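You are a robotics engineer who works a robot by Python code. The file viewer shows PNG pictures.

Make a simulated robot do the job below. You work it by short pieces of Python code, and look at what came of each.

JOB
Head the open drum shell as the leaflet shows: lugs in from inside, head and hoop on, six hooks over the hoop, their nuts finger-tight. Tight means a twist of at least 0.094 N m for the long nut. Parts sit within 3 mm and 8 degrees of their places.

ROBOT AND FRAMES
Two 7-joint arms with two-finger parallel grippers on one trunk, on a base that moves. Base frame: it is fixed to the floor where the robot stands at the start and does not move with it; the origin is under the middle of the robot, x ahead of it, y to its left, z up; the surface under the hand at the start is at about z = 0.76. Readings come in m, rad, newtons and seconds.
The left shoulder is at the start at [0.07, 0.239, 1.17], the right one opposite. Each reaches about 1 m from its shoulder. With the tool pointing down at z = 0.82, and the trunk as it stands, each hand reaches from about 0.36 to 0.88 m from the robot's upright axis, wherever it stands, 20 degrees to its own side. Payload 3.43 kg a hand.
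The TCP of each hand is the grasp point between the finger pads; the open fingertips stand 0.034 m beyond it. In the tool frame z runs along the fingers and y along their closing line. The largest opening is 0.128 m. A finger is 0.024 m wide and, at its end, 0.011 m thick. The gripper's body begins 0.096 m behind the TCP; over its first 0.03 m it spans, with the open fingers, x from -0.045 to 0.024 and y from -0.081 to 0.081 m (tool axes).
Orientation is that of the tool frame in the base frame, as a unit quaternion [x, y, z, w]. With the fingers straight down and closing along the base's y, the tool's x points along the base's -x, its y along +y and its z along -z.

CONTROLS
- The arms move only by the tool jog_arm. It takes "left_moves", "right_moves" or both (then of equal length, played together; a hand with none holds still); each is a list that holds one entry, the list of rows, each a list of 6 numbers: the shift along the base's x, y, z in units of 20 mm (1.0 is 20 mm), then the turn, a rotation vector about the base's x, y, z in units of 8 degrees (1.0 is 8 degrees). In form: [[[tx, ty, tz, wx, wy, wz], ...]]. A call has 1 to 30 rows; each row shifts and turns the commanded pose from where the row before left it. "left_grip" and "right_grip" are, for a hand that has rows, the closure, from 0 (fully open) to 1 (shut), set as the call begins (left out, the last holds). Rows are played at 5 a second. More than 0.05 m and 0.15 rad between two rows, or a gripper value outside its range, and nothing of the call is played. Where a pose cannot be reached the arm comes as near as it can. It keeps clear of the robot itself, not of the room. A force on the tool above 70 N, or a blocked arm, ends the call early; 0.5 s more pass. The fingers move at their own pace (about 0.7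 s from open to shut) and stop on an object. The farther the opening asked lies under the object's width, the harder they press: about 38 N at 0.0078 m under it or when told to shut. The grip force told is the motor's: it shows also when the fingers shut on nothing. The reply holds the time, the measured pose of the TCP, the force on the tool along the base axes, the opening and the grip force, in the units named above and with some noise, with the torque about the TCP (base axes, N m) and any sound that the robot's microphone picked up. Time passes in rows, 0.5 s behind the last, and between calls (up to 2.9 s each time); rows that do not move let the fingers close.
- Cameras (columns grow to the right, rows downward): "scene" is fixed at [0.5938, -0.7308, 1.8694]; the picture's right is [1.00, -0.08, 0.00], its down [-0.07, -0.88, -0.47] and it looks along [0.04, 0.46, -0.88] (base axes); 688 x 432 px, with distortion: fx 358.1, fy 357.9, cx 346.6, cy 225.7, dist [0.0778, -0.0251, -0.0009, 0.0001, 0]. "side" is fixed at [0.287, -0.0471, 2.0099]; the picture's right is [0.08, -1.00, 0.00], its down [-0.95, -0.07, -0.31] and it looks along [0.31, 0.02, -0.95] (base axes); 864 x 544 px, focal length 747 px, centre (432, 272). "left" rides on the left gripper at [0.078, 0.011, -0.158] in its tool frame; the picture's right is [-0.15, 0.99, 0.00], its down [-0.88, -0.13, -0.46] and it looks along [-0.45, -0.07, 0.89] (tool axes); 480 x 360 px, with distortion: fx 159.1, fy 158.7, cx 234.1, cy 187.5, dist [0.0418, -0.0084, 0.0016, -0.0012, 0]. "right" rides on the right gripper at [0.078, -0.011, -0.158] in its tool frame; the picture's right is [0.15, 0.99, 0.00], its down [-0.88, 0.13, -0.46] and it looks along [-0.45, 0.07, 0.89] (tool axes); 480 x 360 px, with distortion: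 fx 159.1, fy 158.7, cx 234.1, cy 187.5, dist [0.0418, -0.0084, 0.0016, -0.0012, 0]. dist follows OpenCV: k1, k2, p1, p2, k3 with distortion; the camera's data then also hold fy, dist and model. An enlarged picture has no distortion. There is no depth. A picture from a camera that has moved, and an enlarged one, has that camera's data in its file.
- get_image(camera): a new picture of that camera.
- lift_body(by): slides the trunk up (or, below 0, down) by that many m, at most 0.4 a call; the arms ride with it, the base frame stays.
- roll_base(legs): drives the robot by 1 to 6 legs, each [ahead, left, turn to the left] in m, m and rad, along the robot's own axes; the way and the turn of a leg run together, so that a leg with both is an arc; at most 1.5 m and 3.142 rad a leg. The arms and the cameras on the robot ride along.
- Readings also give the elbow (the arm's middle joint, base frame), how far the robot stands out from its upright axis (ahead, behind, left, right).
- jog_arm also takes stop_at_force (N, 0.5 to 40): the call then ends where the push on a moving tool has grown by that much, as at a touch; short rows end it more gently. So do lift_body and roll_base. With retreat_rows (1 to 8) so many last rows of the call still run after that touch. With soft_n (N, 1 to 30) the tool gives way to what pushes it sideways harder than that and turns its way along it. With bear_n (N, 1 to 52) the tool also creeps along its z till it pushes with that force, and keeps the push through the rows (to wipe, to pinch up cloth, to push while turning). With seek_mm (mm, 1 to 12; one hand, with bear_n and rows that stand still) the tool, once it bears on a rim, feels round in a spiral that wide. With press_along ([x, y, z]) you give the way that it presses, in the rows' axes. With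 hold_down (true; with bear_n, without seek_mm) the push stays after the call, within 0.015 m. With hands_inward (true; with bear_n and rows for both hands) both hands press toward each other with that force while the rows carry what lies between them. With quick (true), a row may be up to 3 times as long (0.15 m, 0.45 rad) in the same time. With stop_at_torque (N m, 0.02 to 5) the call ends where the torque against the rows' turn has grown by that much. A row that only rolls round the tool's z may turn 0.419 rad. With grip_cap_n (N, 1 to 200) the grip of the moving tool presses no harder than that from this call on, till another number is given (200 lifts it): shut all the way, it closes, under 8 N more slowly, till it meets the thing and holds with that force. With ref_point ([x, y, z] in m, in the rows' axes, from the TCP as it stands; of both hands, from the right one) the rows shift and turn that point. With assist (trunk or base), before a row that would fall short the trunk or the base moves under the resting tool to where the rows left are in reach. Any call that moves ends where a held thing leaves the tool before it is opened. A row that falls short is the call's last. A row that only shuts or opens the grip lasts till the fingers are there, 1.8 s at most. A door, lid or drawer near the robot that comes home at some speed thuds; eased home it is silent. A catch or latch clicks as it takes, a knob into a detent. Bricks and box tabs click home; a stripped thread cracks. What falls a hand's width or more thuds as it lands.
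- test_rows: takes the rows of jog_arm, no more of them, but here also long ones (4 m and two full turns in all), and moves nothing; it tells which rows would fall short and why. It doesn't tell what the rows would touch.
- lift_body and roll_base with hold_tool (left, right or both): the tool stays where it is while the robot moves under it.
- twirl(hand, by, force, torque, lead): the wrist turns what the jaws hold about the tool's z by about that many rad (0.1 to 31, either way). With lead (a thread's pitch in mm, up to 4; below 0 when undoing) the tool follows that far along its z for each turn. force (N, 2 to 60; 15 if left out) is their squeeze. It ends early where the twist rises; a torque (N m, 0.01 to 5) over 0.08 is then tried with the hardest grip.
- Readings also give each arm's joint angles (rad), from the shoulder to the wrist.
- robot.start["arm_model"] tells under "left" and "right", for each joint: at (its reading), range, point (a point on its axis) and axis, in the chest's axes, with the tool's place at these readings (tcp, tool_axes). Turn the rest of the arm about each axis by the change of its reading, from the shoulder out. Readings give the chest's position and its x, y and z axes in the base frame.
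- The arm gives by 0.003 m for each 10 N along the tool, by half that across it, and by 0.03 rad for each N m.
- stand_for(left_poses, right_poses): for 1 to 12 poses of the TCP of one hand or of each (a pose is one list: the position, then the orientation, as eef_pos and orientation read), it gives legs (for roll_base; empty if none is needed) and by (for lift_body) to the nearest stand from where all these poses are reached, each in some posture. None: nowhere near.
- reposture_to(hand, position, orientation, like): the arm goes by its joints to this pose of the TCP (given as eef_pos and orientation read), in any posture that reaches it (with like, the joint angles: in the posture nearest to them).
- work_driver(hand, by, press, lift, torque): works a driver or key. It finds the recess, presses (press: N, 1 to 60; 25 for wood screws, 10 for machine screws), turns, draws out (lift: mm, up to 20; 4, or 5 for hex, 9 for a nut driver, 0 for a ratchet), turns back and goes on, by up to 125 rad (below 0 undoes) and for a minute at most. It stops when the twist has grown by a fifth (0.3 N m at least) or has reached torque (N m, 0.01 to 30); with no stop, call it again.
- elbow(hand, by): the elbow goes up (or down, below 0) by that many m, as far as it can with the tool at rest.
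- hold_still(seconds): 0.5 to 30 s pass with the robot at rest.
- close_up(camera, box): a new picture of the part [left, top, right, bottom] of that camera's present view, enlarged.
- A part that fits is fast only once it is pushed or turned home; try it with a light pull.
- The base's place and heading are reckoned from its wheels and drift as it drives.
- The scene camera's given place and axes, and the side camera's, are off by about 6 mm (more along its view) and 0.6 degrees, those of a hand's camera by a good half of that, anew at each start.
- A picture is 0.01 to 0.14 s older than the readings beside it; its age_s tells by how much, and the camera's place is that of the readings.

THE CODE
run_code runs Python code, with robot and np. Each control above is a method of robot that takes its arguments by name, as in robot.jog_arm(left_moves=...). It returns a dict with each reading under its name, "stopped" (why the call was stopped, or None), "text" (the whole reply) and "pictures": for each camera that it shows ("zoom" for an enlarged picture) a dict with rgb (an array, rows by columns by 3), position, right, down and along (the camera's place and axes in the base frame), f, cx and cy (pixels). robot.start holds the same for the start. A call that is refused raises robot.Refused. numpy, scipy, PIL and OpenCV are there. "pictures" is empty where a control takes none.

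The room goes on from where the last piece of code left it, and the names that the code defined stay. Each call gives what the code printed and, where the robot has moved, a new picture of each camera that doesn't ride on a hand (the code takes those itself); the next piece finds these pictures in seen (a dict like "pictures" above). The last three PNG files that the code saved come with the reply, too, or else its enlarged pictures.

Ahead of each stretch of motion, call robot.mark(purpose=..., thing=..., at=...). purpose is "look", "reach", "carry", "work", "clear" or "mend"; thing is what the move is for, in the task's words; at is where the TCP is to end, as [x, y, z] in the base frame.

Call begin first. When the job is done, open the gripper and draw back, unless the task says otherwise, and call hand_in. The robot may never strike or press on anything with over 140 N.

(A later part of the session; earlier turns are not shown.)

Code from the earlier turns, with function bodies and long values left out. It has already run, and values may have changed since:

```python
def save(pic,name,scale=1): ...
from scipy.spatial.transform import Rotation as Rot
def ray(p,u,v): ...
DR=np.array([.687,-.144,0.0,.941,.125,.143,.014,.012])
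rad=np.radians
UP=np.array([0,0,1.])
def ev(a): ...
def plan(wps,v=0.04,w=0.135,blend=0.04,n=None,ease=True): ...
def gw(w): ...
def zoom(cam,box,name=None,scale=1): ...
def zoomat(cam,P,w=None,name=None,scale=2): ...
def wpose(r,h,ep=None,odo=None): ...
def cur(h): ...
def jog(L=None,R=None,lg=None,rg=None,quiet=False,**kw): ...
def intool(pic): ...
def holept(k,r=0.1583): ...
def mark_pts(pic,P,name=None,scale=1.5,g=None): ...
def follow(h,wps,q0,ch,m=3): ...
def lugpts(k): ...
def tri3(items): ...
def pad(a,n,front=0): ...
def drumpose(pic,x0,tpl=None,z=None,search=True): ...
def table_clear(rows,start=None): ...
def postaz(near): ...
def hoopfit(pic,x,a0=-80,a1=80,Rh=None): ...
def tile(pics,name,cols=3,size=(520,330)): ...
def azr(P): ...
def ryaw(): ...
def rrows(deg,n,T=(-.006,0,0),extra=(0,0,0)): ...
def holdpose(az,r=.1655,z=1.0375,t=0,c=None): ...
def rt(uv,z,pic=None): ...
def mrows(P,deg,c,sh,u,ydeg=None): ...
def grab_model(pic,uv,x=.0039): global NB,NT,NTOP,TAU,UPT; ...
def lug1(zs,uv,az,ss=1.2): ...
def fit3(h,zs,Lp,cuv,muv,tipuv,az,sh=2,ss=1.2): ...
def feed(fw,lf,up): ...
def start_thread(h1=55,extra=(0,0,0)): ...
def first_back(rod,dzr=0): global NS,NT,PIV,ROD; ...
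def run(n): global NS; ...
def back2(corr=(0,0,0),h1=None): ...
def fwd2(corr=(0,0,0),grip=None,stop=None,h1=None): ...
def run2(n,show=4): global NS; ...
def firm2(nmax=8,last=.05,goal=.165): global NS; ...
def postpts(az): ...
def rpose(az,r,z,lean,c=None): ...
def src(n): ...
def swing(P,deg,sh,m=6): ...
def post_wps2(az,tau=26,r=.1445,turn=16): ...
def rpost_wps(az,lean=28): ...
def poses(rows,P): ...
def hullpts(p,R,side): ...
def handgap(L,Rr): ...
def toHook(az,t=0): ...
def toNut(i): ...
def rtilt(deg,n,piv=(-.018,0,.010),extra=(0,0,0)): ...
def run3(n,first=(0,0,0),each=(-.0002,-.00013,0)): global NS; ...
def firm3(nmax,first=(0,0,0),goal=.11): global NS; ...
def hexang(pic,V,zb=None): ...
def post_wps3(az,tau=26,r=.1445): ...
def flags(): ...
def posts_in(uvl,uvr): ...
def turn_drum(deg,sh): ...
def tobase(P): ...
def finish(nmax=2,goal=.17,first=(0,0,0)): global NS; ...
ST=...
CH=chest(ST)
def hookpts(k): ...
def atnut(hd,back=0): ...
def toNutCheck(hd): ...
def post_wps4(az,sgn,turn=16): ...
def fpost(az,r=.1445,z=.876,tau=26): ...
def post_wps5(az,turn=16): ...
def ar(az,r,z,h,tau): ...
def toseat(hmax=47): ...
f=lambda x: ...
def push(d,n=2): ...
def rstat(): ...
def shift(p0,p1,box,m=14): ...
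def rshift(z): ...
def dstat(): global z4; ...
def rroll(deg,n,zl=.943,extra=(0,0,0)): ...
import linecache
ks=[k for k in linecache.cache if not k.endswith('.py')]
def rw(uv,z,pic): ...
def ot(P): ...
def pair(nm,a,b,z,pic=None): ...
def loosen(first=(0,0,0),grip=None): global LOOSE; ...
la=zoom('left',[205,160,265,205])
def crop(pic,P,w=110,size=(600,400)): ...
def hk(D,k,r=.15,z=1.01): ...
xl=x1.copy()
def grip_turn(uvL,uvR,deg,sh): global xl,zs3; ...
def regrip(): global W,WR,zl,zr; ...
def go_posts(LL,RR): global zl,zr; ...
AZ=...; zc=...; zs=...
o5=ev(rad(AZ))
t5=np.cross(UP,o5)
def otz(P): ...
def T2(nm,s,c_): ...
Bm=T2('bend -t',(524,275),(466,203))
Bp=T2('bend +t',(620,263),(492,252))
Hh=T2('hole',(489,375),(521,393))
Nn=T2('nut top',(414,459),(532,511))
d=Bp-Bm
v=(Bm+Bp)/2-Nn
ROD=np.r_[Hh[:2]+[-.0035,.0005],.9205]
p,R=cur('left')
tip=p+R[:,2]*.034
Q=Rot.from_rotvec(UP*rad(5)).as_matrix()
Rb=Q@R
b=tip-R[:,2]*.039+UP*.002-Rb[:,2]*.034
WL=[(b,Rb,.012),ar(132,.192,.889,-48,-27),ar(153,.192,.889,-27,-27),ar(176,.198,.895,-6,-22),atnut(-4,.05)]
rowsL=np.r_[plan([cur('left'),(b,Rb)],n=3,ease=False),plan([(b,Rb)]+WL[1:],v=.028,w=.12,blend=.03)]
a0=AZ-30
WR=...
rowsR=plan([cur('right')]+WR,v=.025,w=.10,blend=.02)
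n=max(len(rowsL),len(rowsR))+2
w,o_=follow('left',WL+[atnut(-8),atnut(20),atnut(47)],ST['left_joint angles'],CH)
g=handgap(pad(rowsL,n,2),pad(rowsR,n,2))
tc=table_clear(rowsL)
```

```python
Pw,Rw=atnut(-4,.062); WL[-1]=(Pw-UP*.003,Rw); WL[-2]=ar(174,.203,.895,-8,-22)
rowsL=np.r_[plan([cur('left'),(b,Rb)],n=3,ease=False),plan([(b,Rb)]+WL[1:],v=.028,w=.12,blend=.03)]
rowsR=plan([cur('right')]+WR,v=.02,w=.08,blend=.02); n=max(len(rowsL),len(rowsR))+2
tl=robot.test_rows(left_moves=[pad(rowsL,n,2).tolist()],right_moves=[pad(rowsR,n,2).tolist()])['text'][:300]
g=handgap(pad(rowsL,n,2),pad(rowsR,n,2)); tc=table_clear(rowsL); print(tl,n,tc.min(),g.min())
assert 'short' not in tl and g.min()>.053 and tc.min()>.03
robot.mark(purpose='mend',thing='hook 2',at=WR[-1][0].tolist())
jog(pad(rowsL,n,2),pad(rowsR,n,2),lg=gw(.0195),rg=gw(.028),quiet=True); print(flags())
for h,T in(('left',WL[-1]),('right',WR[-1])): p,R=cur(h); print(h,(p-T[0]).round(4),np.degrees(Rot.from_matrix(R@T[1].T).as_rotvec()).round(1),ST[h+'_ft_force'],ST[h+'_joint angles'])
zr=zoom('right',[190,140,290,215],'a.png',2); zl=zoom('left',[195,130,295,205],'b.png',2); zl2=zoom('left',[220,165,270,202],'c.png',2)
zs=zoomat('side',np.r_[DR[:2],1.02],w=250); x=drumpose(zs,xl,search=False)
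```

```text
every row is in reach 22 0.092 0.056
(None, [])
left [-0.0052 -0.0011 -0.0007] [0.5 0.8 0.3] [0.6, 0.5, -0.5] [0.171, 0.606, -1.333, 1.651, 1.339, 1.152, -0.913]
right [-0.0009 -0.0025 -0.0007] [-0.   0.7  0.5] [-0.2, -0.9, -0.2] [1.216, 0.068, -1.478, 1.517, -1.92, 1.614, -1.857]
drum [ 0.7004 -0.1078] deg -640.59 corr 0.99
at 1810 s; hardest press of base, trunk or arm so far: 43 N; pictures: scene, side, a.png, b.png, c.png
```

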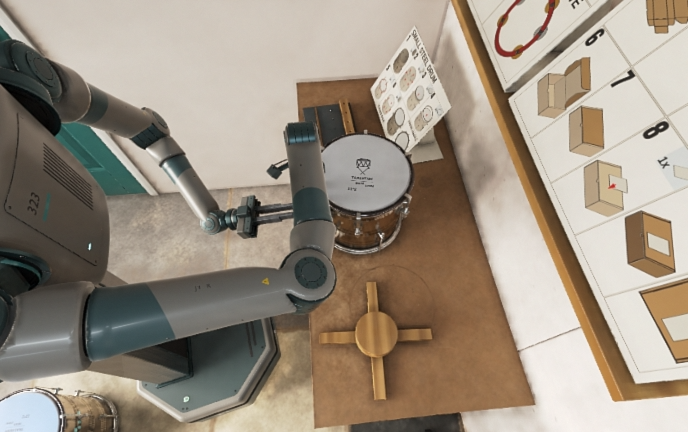

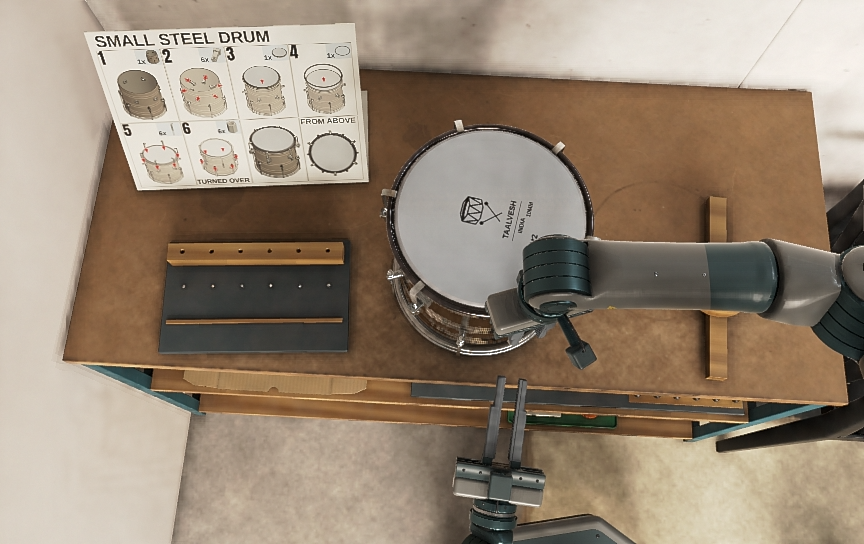

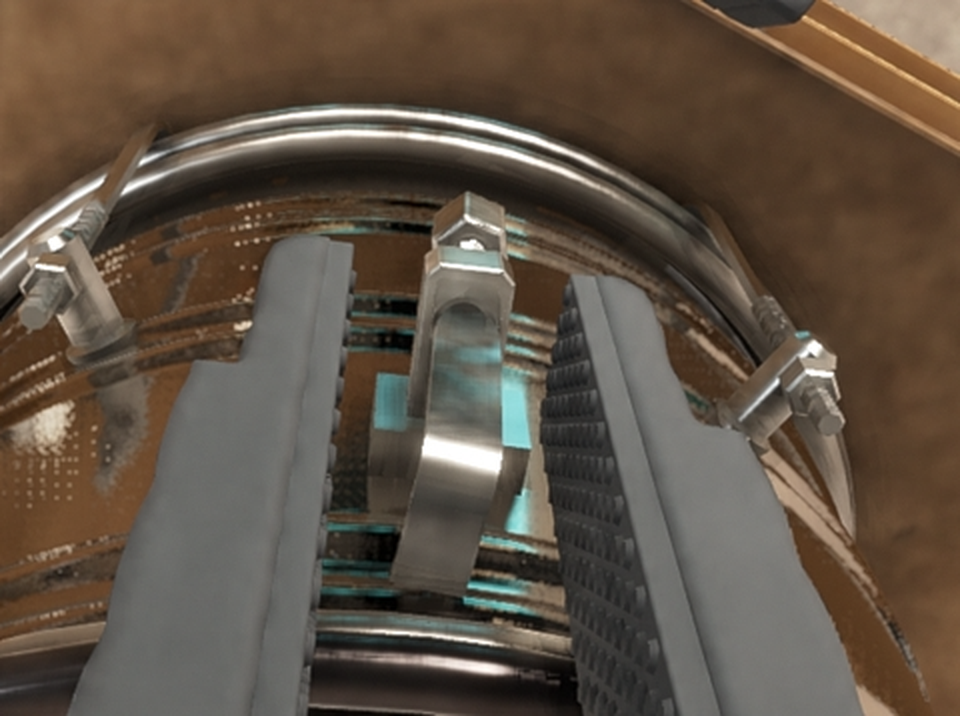

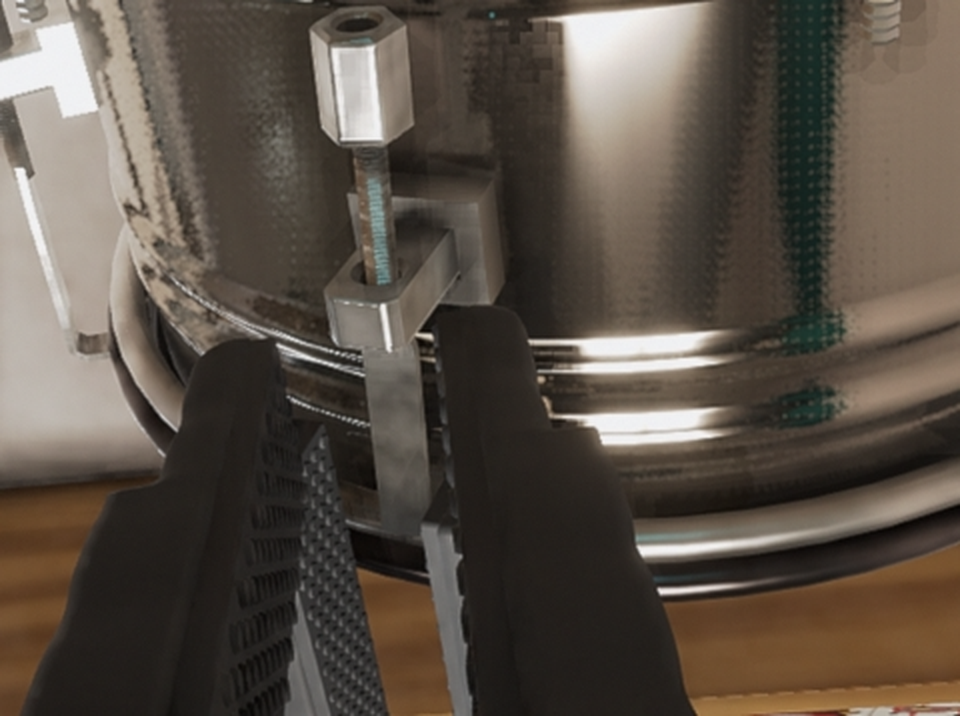

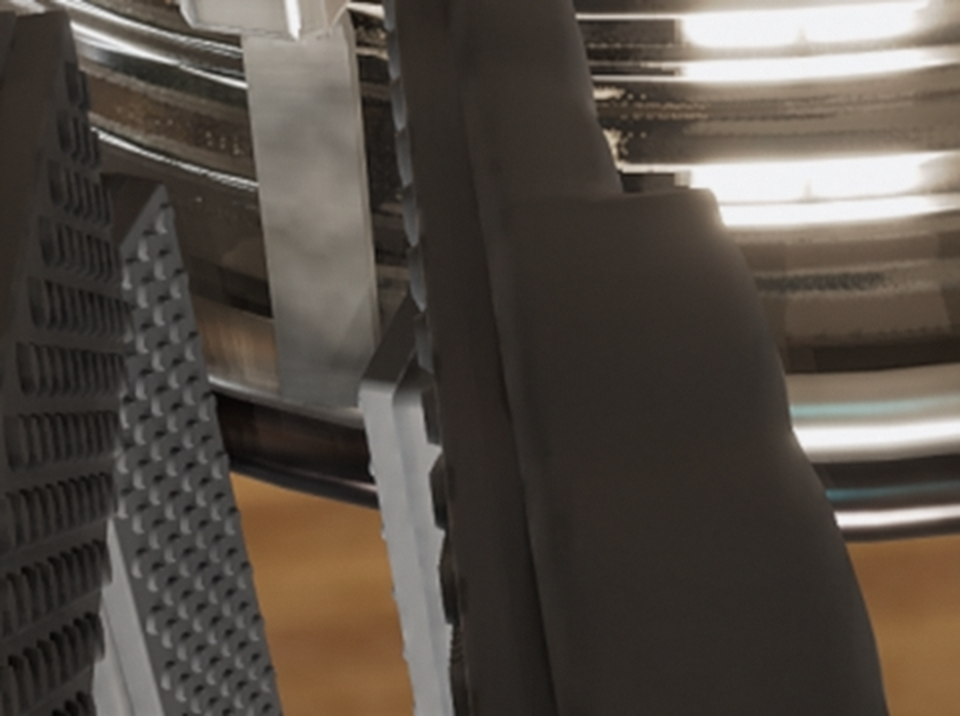

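```python
pr,Rr=cur('right'); print('tcp',otz(pr),ryaw())
print('hole',otz(rw((467,322),.946,zr)),'bend',otz(rw((462,455),.9955,zr)),'tip',otz(rw((428,590),.9965,zr)))
pair('lug tip',(437,265),(503,272),.946,zr); pair('block',(378,372),(527,385),.9405,zr)
tH=otz(rw((467,322),.946,zr))[1]; dt=(tH+1.1-otz(pr)[1])/1000; print(dt)
dr=t5*dt
robot.mark(purpose='mend',thing='hook 2',at=(pr+dr).tolist())
jog(R=rrows(-1.3,2,T=(-.006,0,0),extra=dr),quiet=True); print(otz(cur('right')[0]),ST['right_ft_force'])
za=zoom('right',[190,140,290,215])
jog(R=np.zeros((3,6)),rg=1,quiet=True); print(otz(cur('right')[0]),ST['right_mean force'],ST['right_ft_torque'],ST['right_gripper_width'],ryaw())
zb=zoom('right',[190,140,290,215]); zl=zoom('left',[195,130,295,205])
tile([za,zb,zl],'a.png',2,(800,600))
```

```text
tcp [ 167.     3.2 1007.8] 20.997329126489724
hole [159.4  -3.1 946. ] bend [160.6  -0.4 995.5] tip [141.    0.9 996.5]
lug tip mid r,t [168.1  -2.1] len 10.2 yaw 2.1
block mid r,t [147.3  -2.9] len 24.3 yaw 3.0
-0.0052
[ 167.5   -3.9 1009. ] [0.6, -0.9, 0.8]
[ 168.    -3.5 1008.9] [-0.06, -0.16, -0.05] [0.0, -0.01, -0.01] 0.0092 19.82783268632095
at 1812 s; hardest press of base, trunk or arm so far: 43 N; pictures: scene, side, a.png
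```

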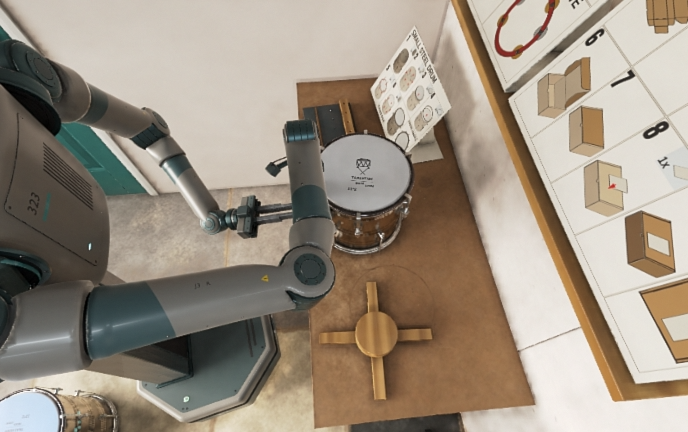

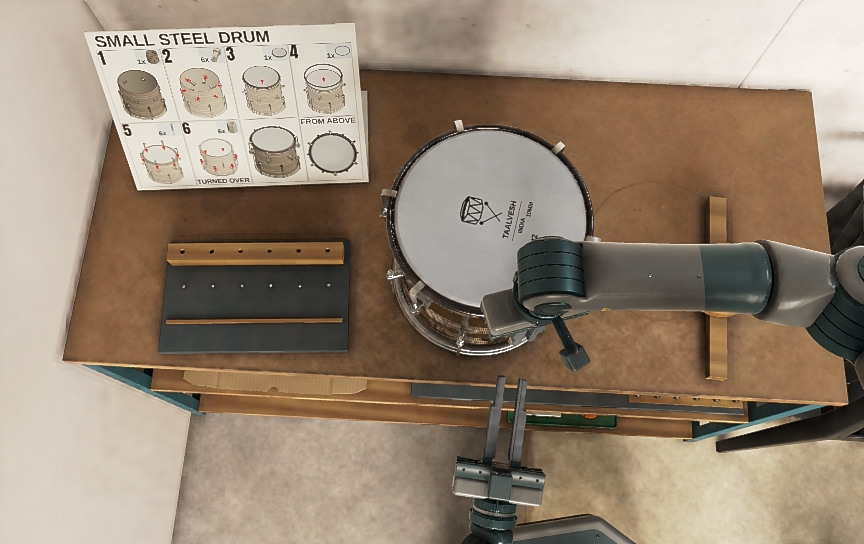

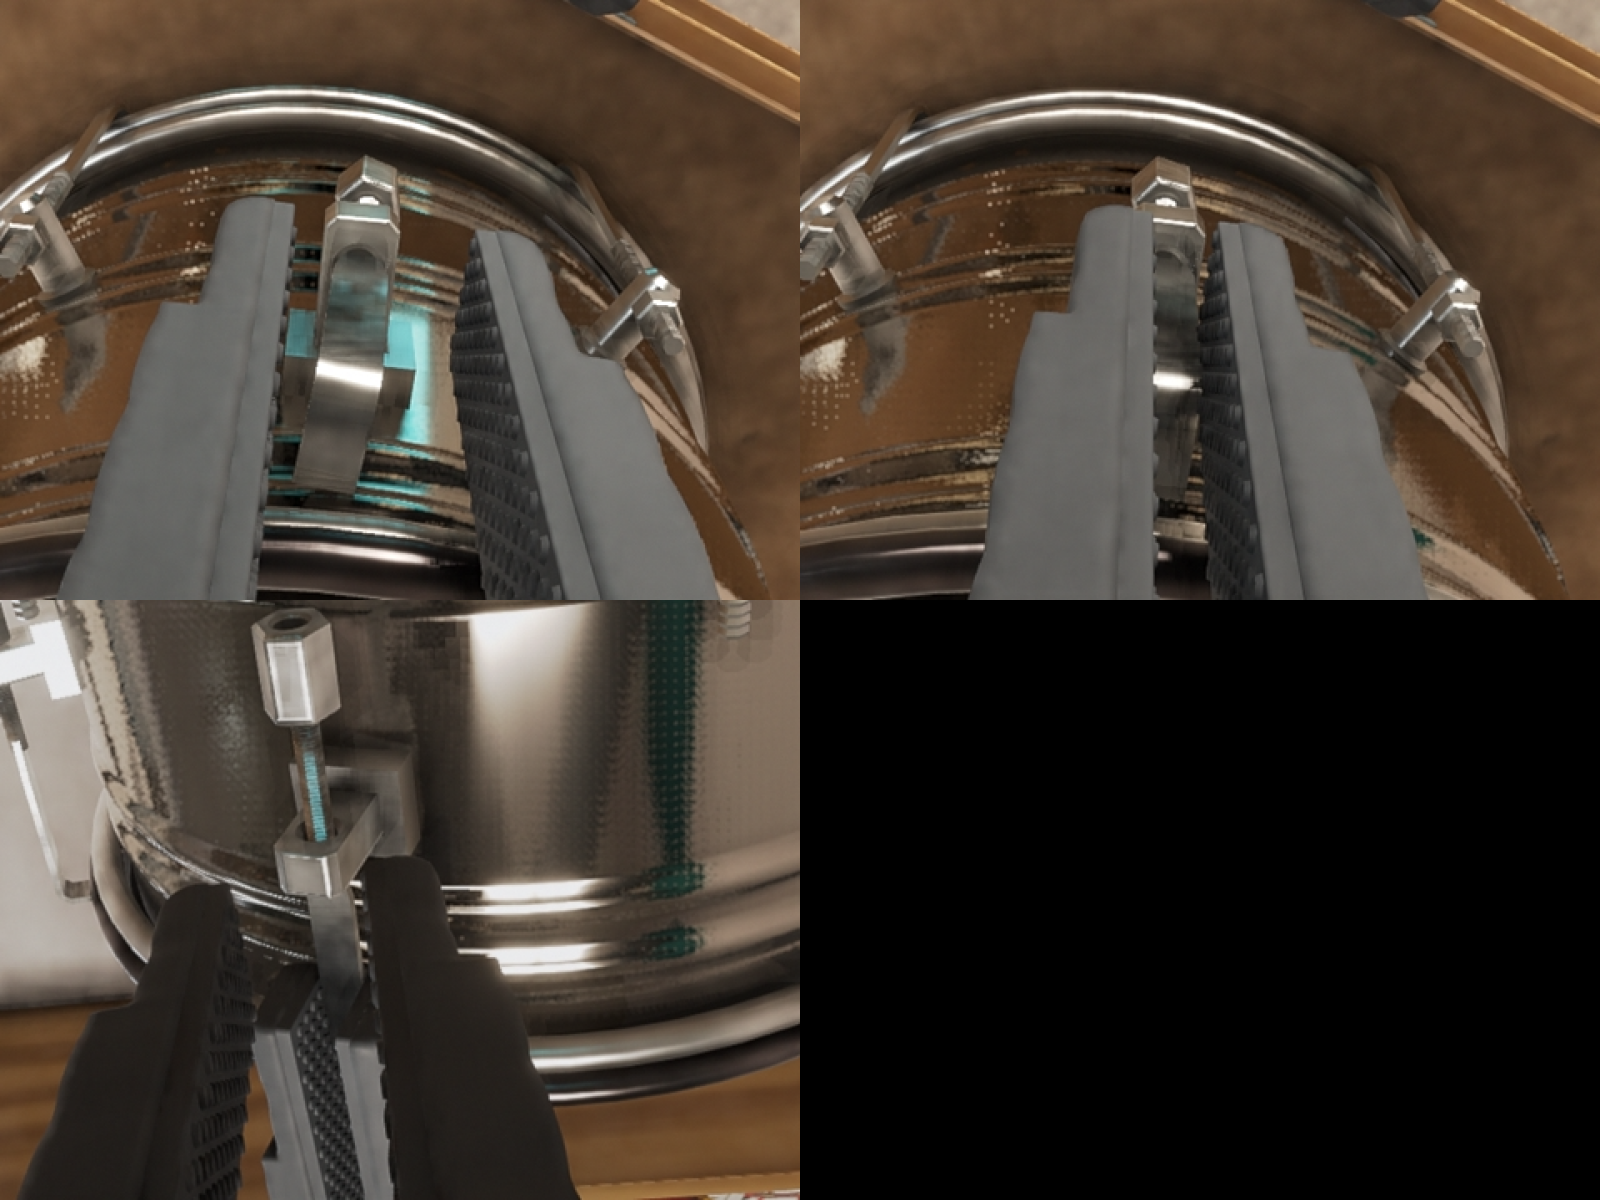

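```python
G0=cur('right'); Cl=np.r_[DR[:2],.942]+o5*.1592+t5*(-.003); uh=UP+o5*.03; uh/=np.linalg.norm(uh)
def hpose(s,th,dr=0,dt=0):
    Q=Rot.from_rotvec(t5*rad(th)).as_matrix(); return Cl+Q@(G0[0]-Cl+uh*s)+o5*dr+t5*dt,Q@G0[1]
def rgo(wps,n,still=2,**kw):
    rows=plan([cur('right')]+wps,n=n,blend=.002,ease=False); jog(R=np.r_[rows,np.zeros((still,6))],quiet=True,**kw)
    p,R=cur('right'); v=Rot.from_matrix(R@G0[1].T).as_rotvec(degrees=True); Q=R@G0[1].T; e=Q.T@(p-Cl)-(G0[0]-Cl)
    F=np.array(ST.get('right_mean force',ST['right_ft_force']))
    print('tilt %.1f roll %.1f yaw %.1f'%(v@t5,v@o5,v[2]),'s %.1f dr %.1f dt %.1f'%(e@uh*1e3,(e-uh*(e@uh))@o5*1e3,e@t5*1e3),'F out,t,z',np.array([F@o5,F@t5,F[2]]).round(1),ST['right_ft_torque'],'w',ST['right_gripper_width'],flags())
Wt=[hpose(.002,5,.0002),hpose(.0045,10.5,.0004)]
rows=plan([cur('right')]+Wt+[hpose(.012,9.8,.0004),hpose(.027,8,.0004)],n=10); print(robot.test_rows(right_moves=[rows.tolist()])['text'][:200],handgap(np.zeros((10,6)),rows))
robot.mark(purpose='mend',thing='hook 2',at=hpose(.028,8)[0].tolist())
rgo(Wt,5,stop_at_force=5)
zb=zoom('right',[190,140,290,215],'a.png',2); zl=zoom('left',[195,120,295,195],'b.png',2)
```

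```text
every row is in reach [0.056 0.056 0.055 0.055 0.054 0.054 0.056 0.064 0.071 0.074]
tilt 10.7 roll 0.0 yaw -0.0 s 4.2 dr -1.6 dt -0.2 F out,t,z [-0.1  0.3 -0.5] [0.01, -0.01, 0.0] w 0.0092 (None, [])
at 1814 s; hardest press of base, trunk or arm so far: 43 N; pictures: scene, side, a.png, b.png
```

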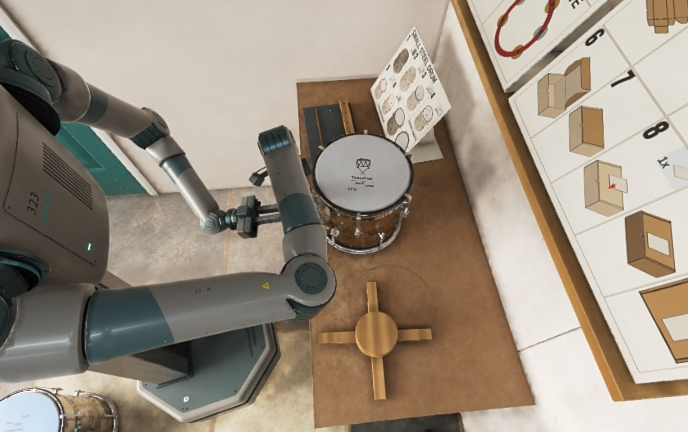

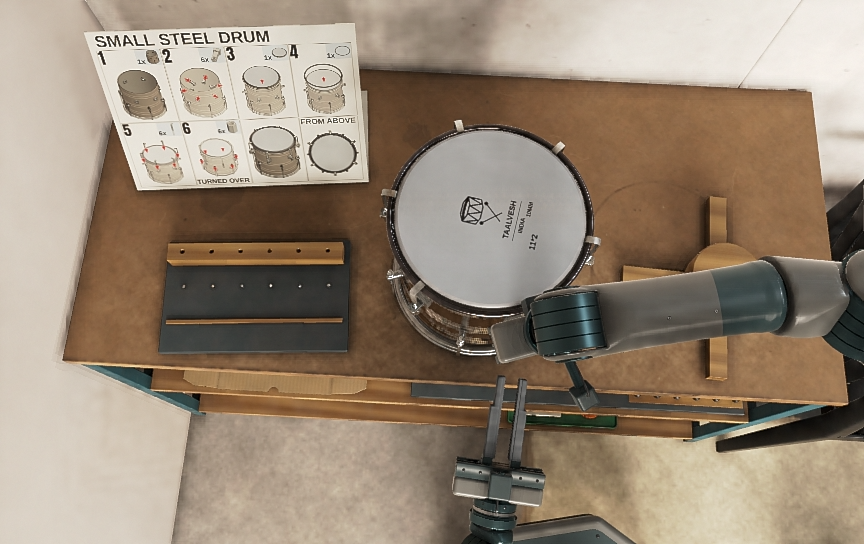

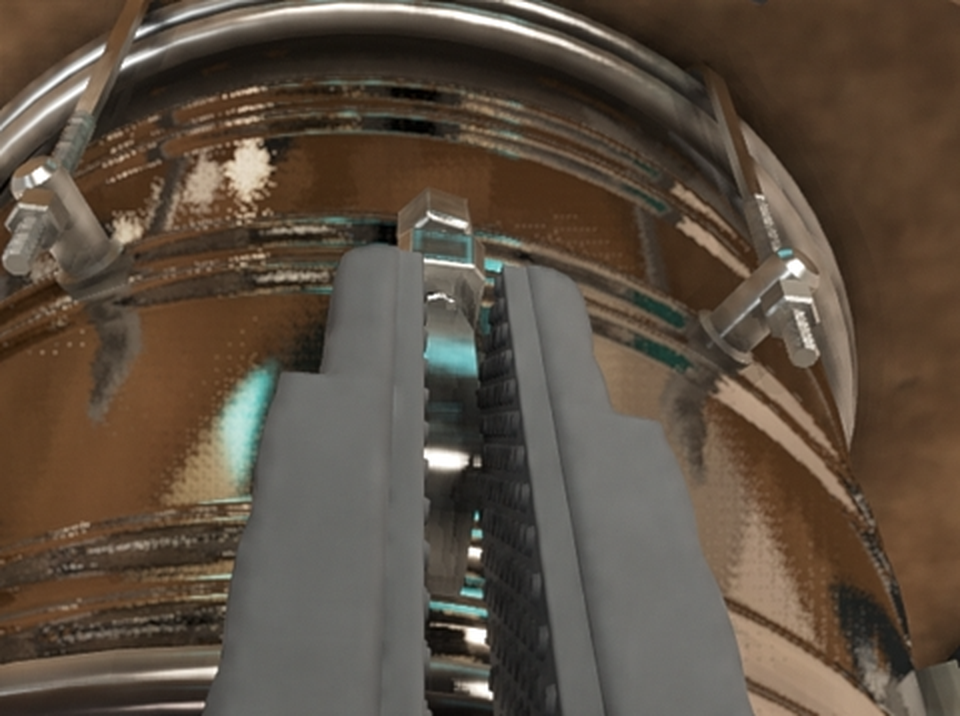

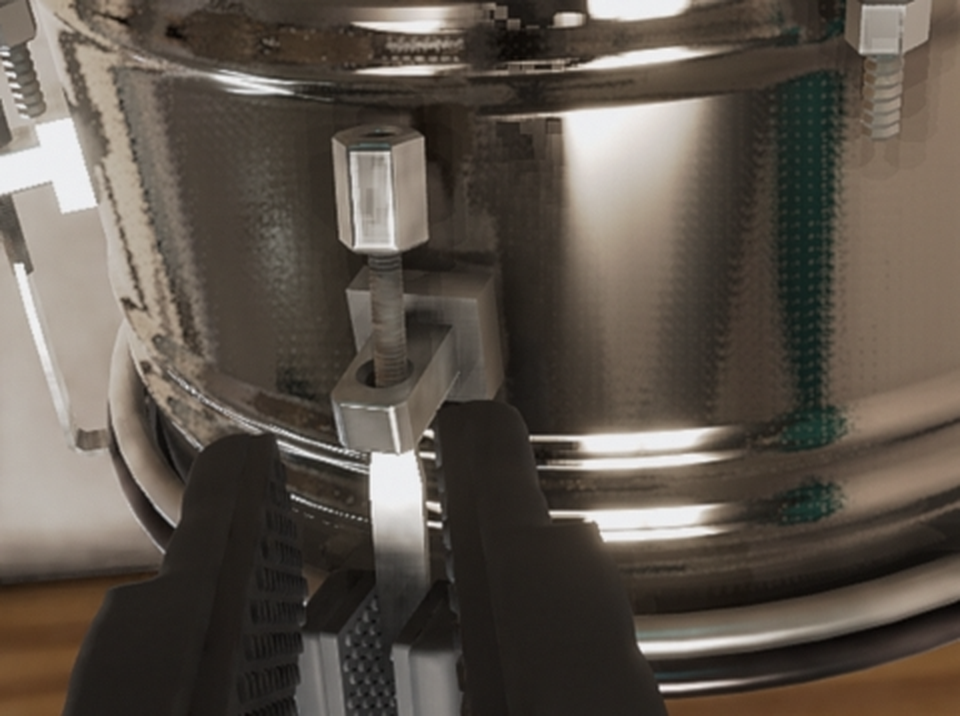

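```python
rgo([hpose(.008,10.3,.0002),hpose(.016,9.4,.0002),hpose(.026,8.3,.0002)],7,stop_at_force=5)
zb=zoom('right',[190,140,290,215],'a.png',2); zl=zoom('left',[195,120,295,195],'b.png',2)
zc=zoomat('scene',np.r_[DR[:2],1.01]+o5*.155,w=40,name='c.png',scale=1.5)
```

```text
tilt 8.7 roll 0.1 yaw -0.2 s 25.2 dr -0.9 dt 0.0 F out,t,z [-2.8  0.  -1.2] [0.07, -0.2, 0.0] w 0.0092 (None, [])
at 1816 s; hardest press of base, trunk or arm so far: 43 N; pictures: scene, side, a.png, b.png, c.png
```

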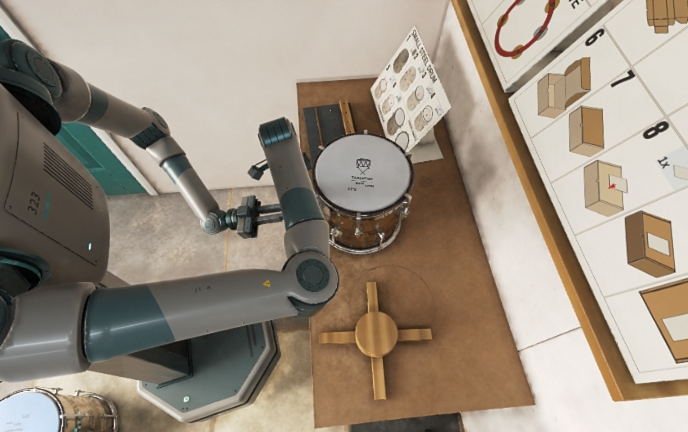

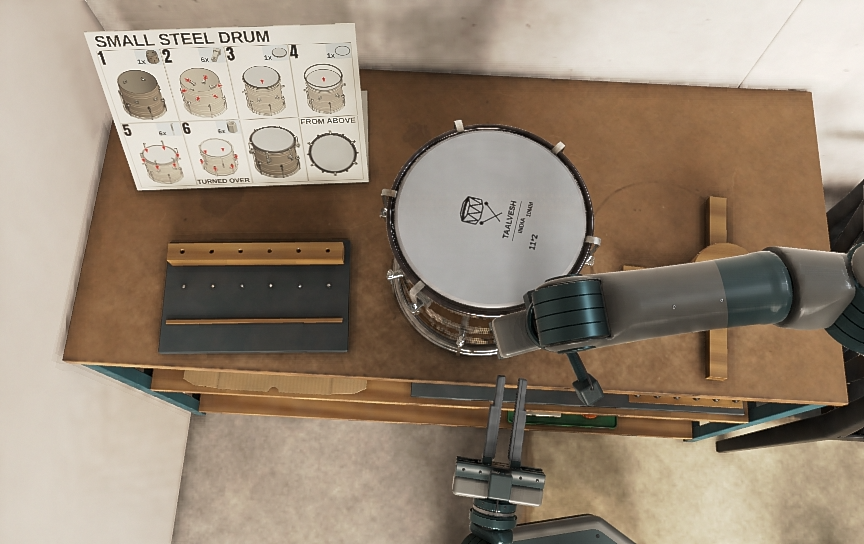

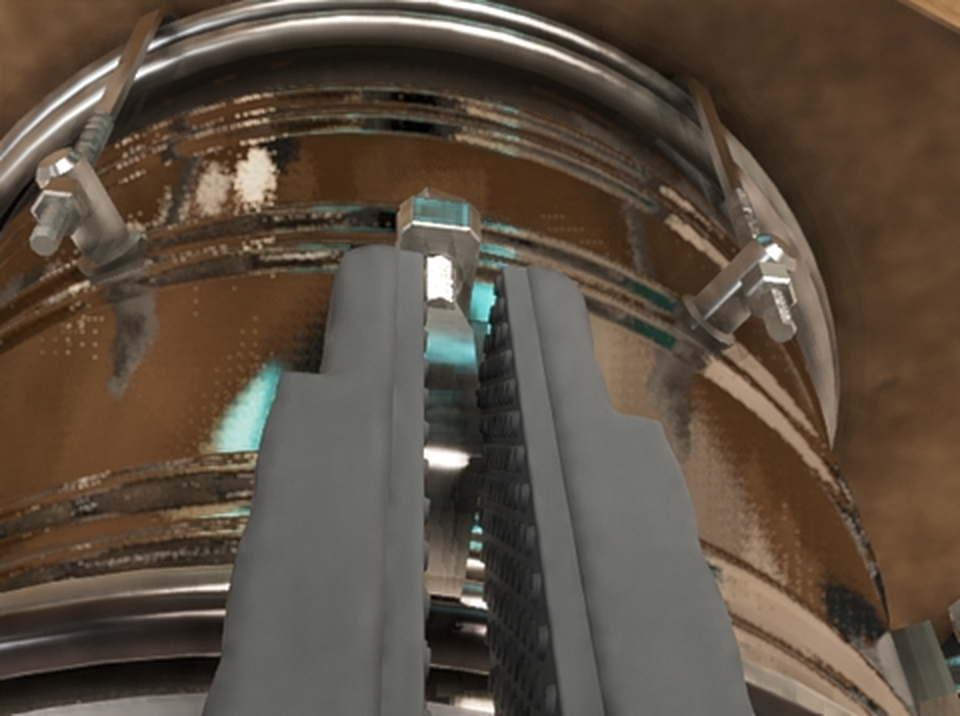

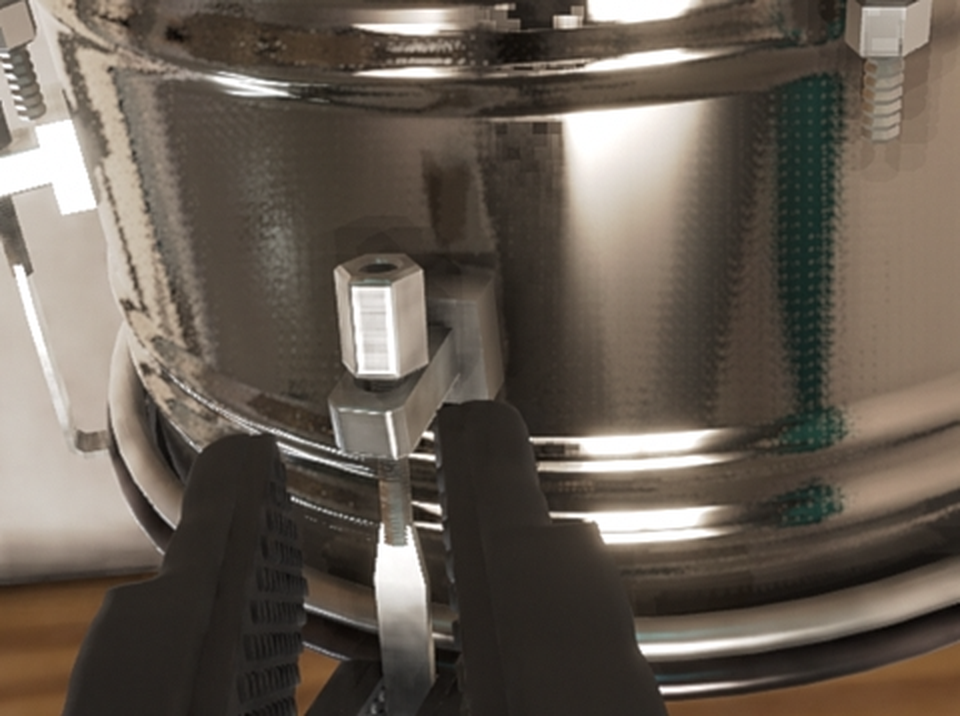

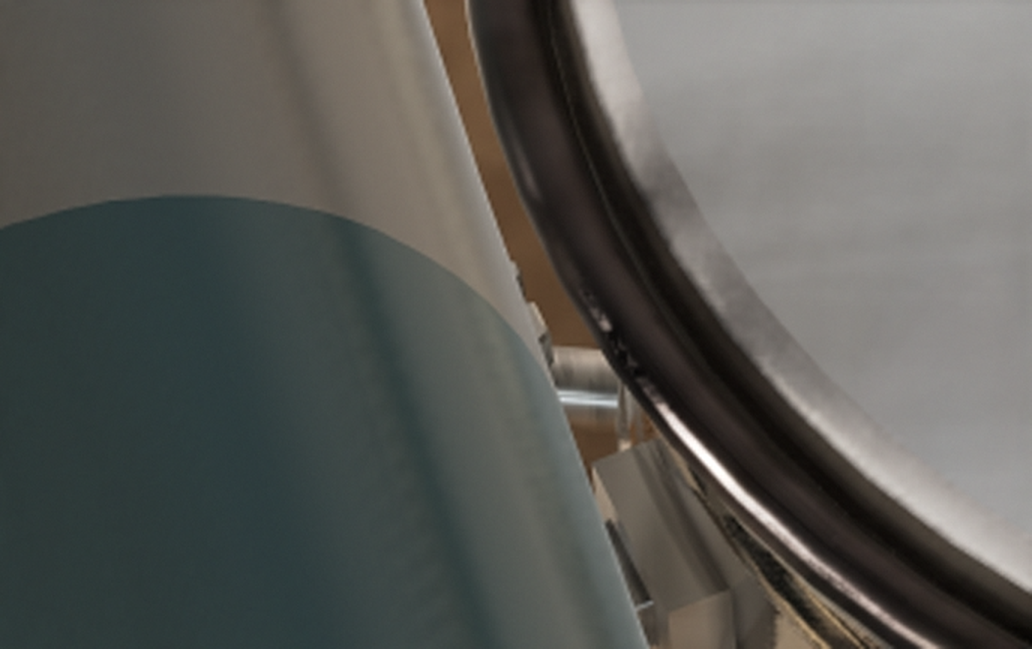

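```python
p,R=cur('right'); P1=hpose(.0252,8.7,-.0009)[0]; P2,R2=hpose(.0325,7.2,-.0015)
rows=plan([(P1,hpose(.0252,8.7)[1]),(P2,R2)],n=8,ease=False)
jog(R=rows,stop_at_force=3,quiet=True)
def rrep():
    p,R=cur('right'); v=Rot.from_matrix(R@G0[1].T).as_rotvec(degrees=True); Q=R@G0[1].T; e=Q.T@(p-Cl)-(G0[0]-Cl)
    F=np.array(ST.get('right_mean force',ST['right_ft_force']))
    print('tilt %.1f roll %.1f yaw %.1f'%(v@t5,v@o5,v[2]),'s %.1f dr %.1f dt %.1f'%(e@uh*1e3,(e-uh*(e@uh))@o5*1e3,e@t5*1e3),'tcp',otz(p),'F out,t,z',np.array([F@o5,F@t5,F[2]]).round(1),ST['right_ft_torque'],'w',ST['right_gripper_width'],flags())
rrep()
zb=zoom('right',[190,140,290,215],'a.png',2); zl=zoom('left',[210,140,270,185],'b.png',2)
```

```text
tilt 8.4 roll 0.2 yaw -0.2 s 26.2 dr -0.1 dt 0.6 tcp [ 182.1   -3.2 1032.7] F out,t,z [-4.3 -0.2 -2.2] [0.1, -0.17, 0.02] w 0.0092 ("stopped in row 4 (right hand): the force on the tool changed by as much as was asked; the commanded pose now lies on the row's line, as far along as the tool got", [])
at 1817 s; hardest press of base, trunk or arm so far: 43 N; pictures: scene, side, a.png, b.png
```

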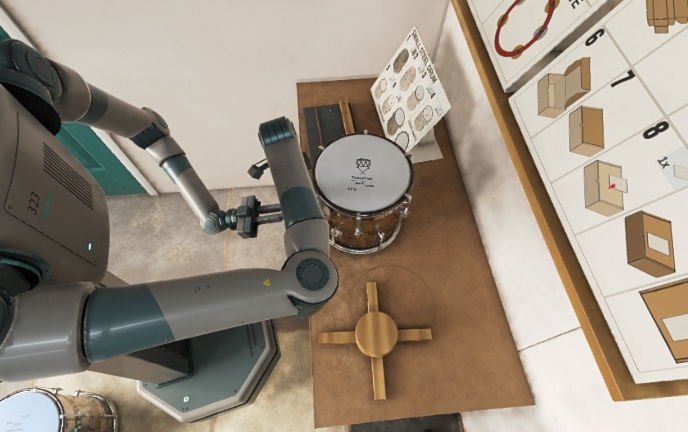

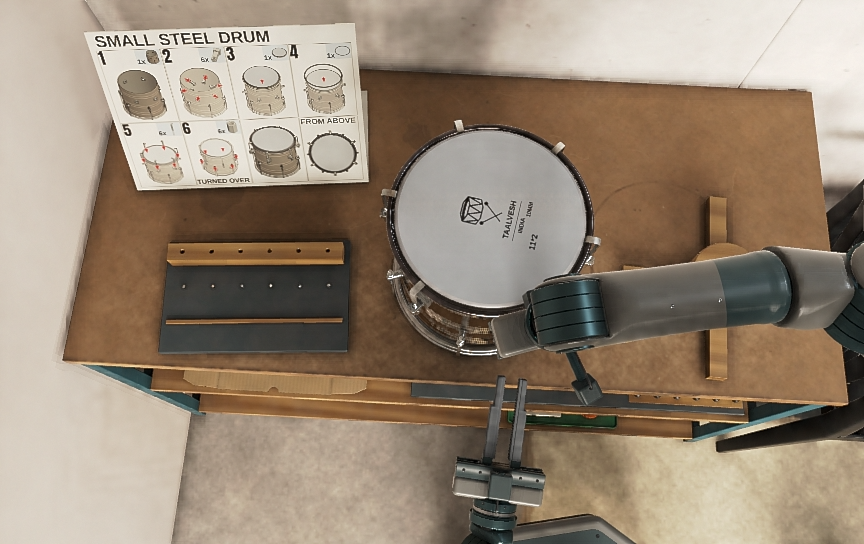

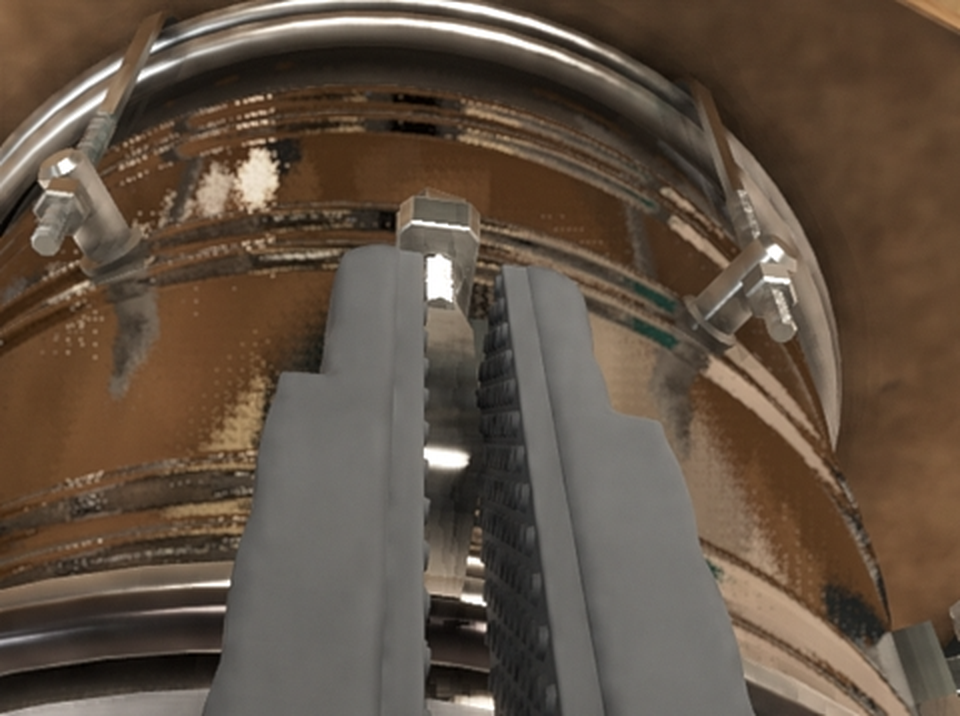

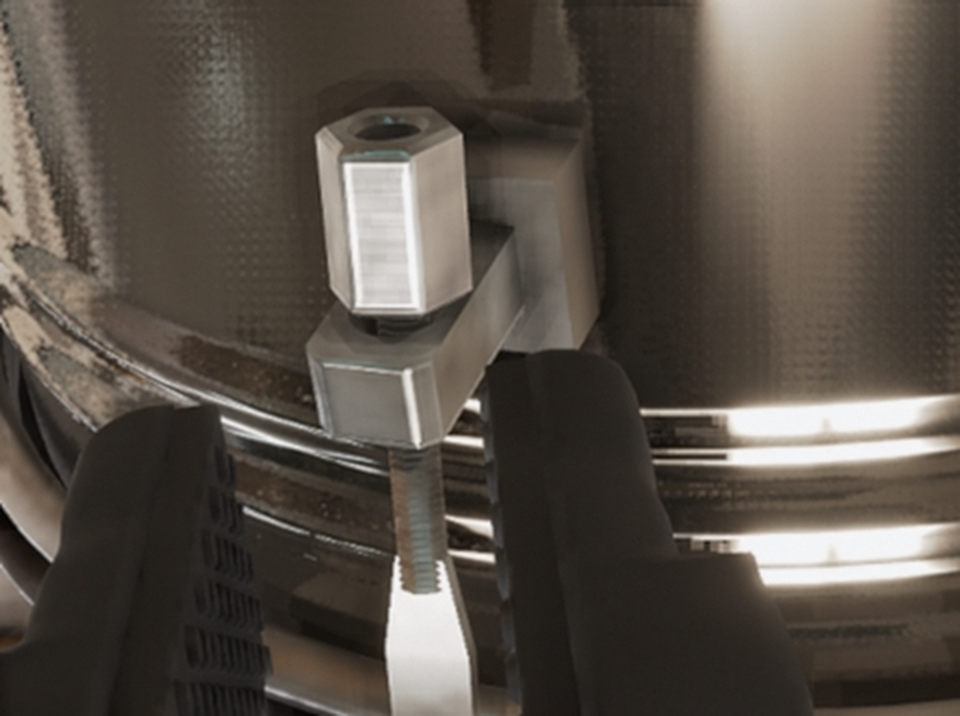

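```python
def rstep(ds=0,dth=0,dr=0,dt=0,n=3,still=2,**kw):
    p,R=cur('right'); Q0=R@G0[1].T; u=Q0@uh; Q=Rot.from_rotvec(t5*rad(dth)).as_matrix()
    rows=plan([(p,R),(Cl+Q@(p+u*ds-Cl)+o5*dr+t5*dt,Q@R)],n=n,ease=False)
    jog(R=np.r_[rows,np.zeros((still,6))],quiet=True,**kw); rrep()
rstep(dr=-.0018,dth=-.5,n=2)
rstep(ds=.005,dth=-.6,n=6,still=0,stop_at_force=3)
zb=zoom('right',[190,140,290,215],'a.png',2); zl=zoom('left',[210,140,270,185],'b.png',2)
```

```text
tilt 7.3 roll -0.3 yaw -0.3 s 26.2 dr 1.1 dt 1.7 tcp [ 181.6   -1.4 1032.9] F out,t,z [-1.4  0.3 -2.1] [-0.02, -0.08, 0.01] w 0.0092 (None, [])
tilt 7.3 roll -0.3 yaw -0.2 s 24.7 dr 0.9 dt -0.0 tcp [ 181.1   -3.2 1031.5] F out,t,z [-2.2 -0.2 -1.6] [0.06, -0.09, 0.03] w 0.0092 ("stopped in row 4 (right hand): the force on the tool changed by as much as was asked; the commanded pose now lies on the row's line, as far along as the tool got", [])
at 1819 s; hardest press of base, trunk or arm so far: 43 N; pictures: scene, side, a.png, b.png
```

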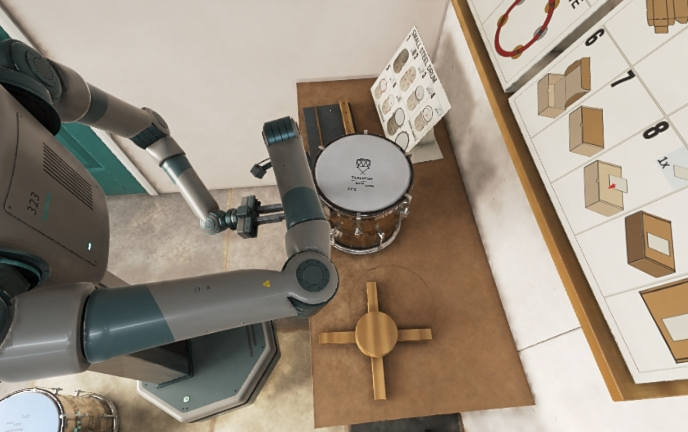

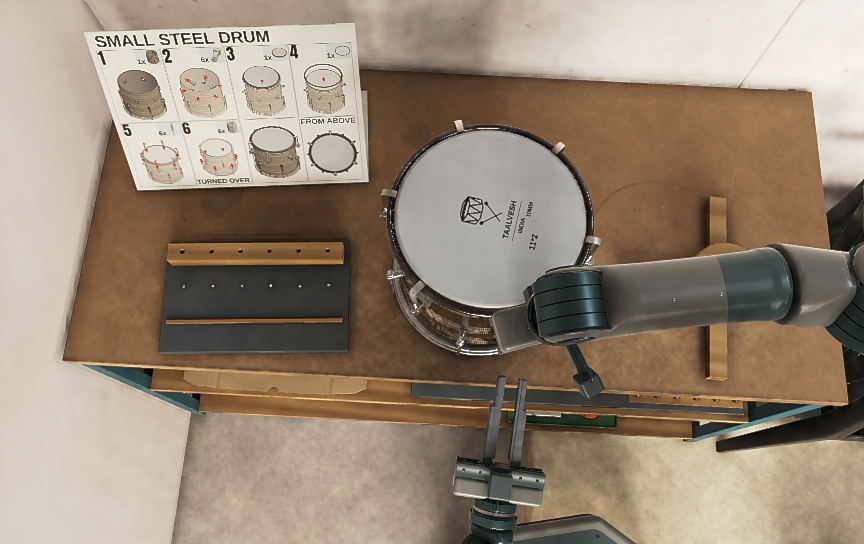

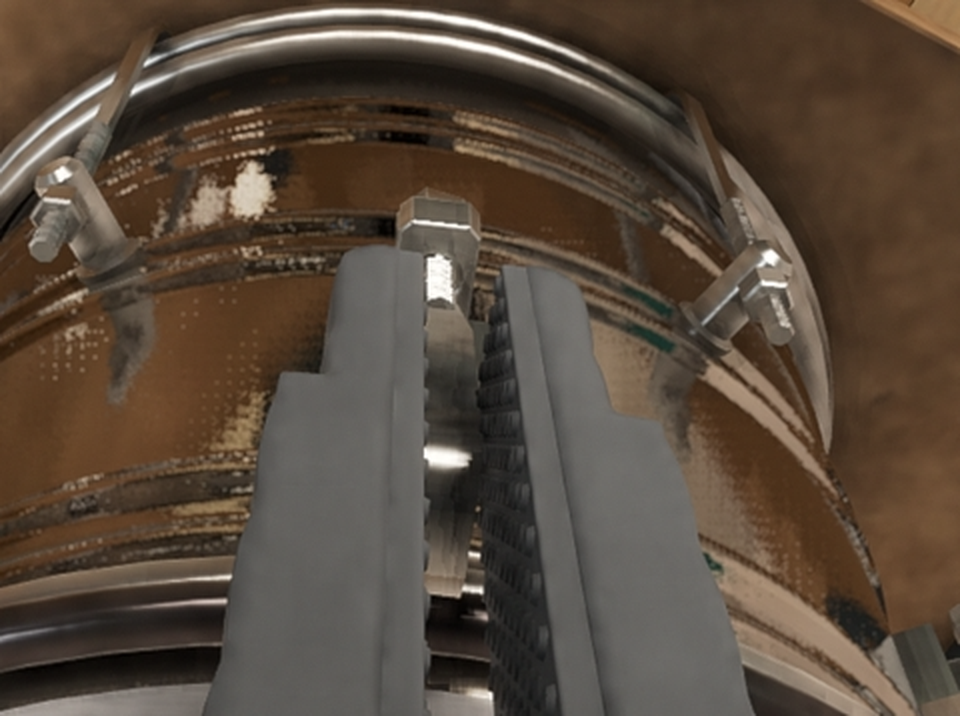

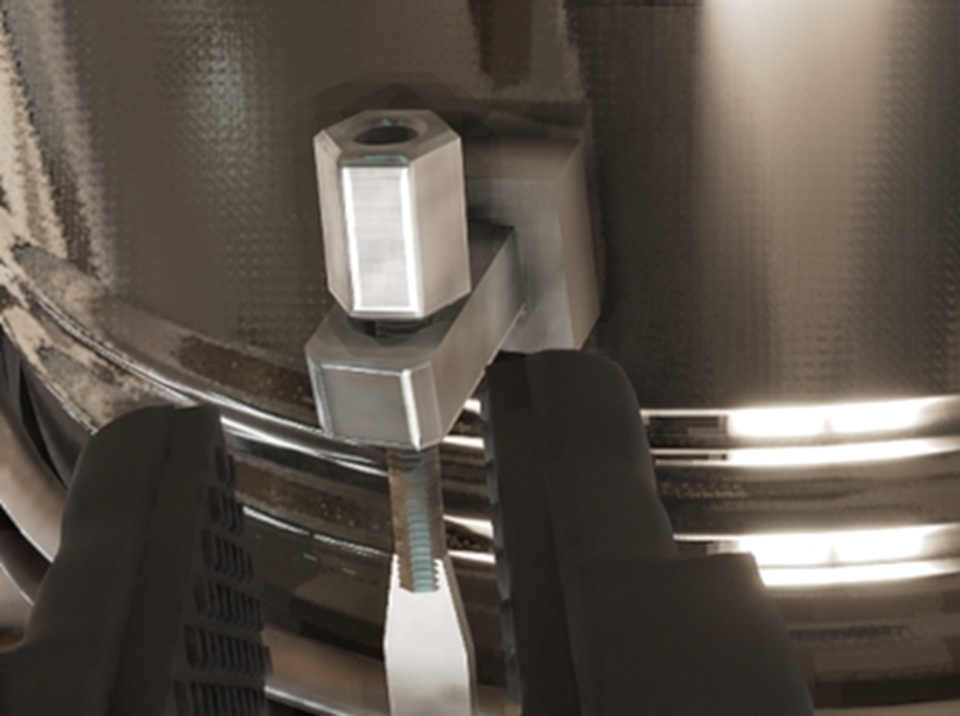

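```python
def axis_fit(pic,pts,a0,u):
    # pts: (pixel, distance in front of the axis); gives the height along the axis
    p,R=wpose(pic['st'],'left'); out=[]
    for uv,f in pts:
        o,d=ray(intool(pic),uv[0]/2,uv[1]/2); o=p+R@o; d=R@d; nrm=d-u*(d@u); nrm/=np.linalg.norm(nrm)
        k=((a0-nrm*f-o)@nrm)/(d@nrm); out.append(((o+d*k)-a0)@u*1000)
    return np.round(out,1)
p5,R5=wpose(la['st'],'left'); print(la['st']['clock'])
print('hook5',axis_fit(la,[((452,203),0),((464,252),.0071),((482,420),.0071),((516,672),.0025)],p5+R5@[0,0,.0278],UP))
uu=cur('right')[1]@G0[1].T@uh; print(np.degrees(np.arccos(uu[2])))
for dd in(0,.002): print('hook2',axis_fit(zl,[((388,134),0),((376,167),.0062),((385,317),.0062),((420,591),.0025)],np.r_[Hh[:2]+[-.003+dd,0],.942],uu))
save(la,'a.png',2)
zq=zoom('left',[224,160,248,178],'b.png',2)
```

```text
1751.1
hook5 [-2.8 -3.4 14.  49.6]
9.002510269374167
hook2 [-24.2 -23.2  -7.4  27. ]
hook2 [-23.1 -22.2  -6.2  28.5]
at 1819 s; hardest press of base, trunk or arm so far: 43 N; pictures: a.png, b.png
```

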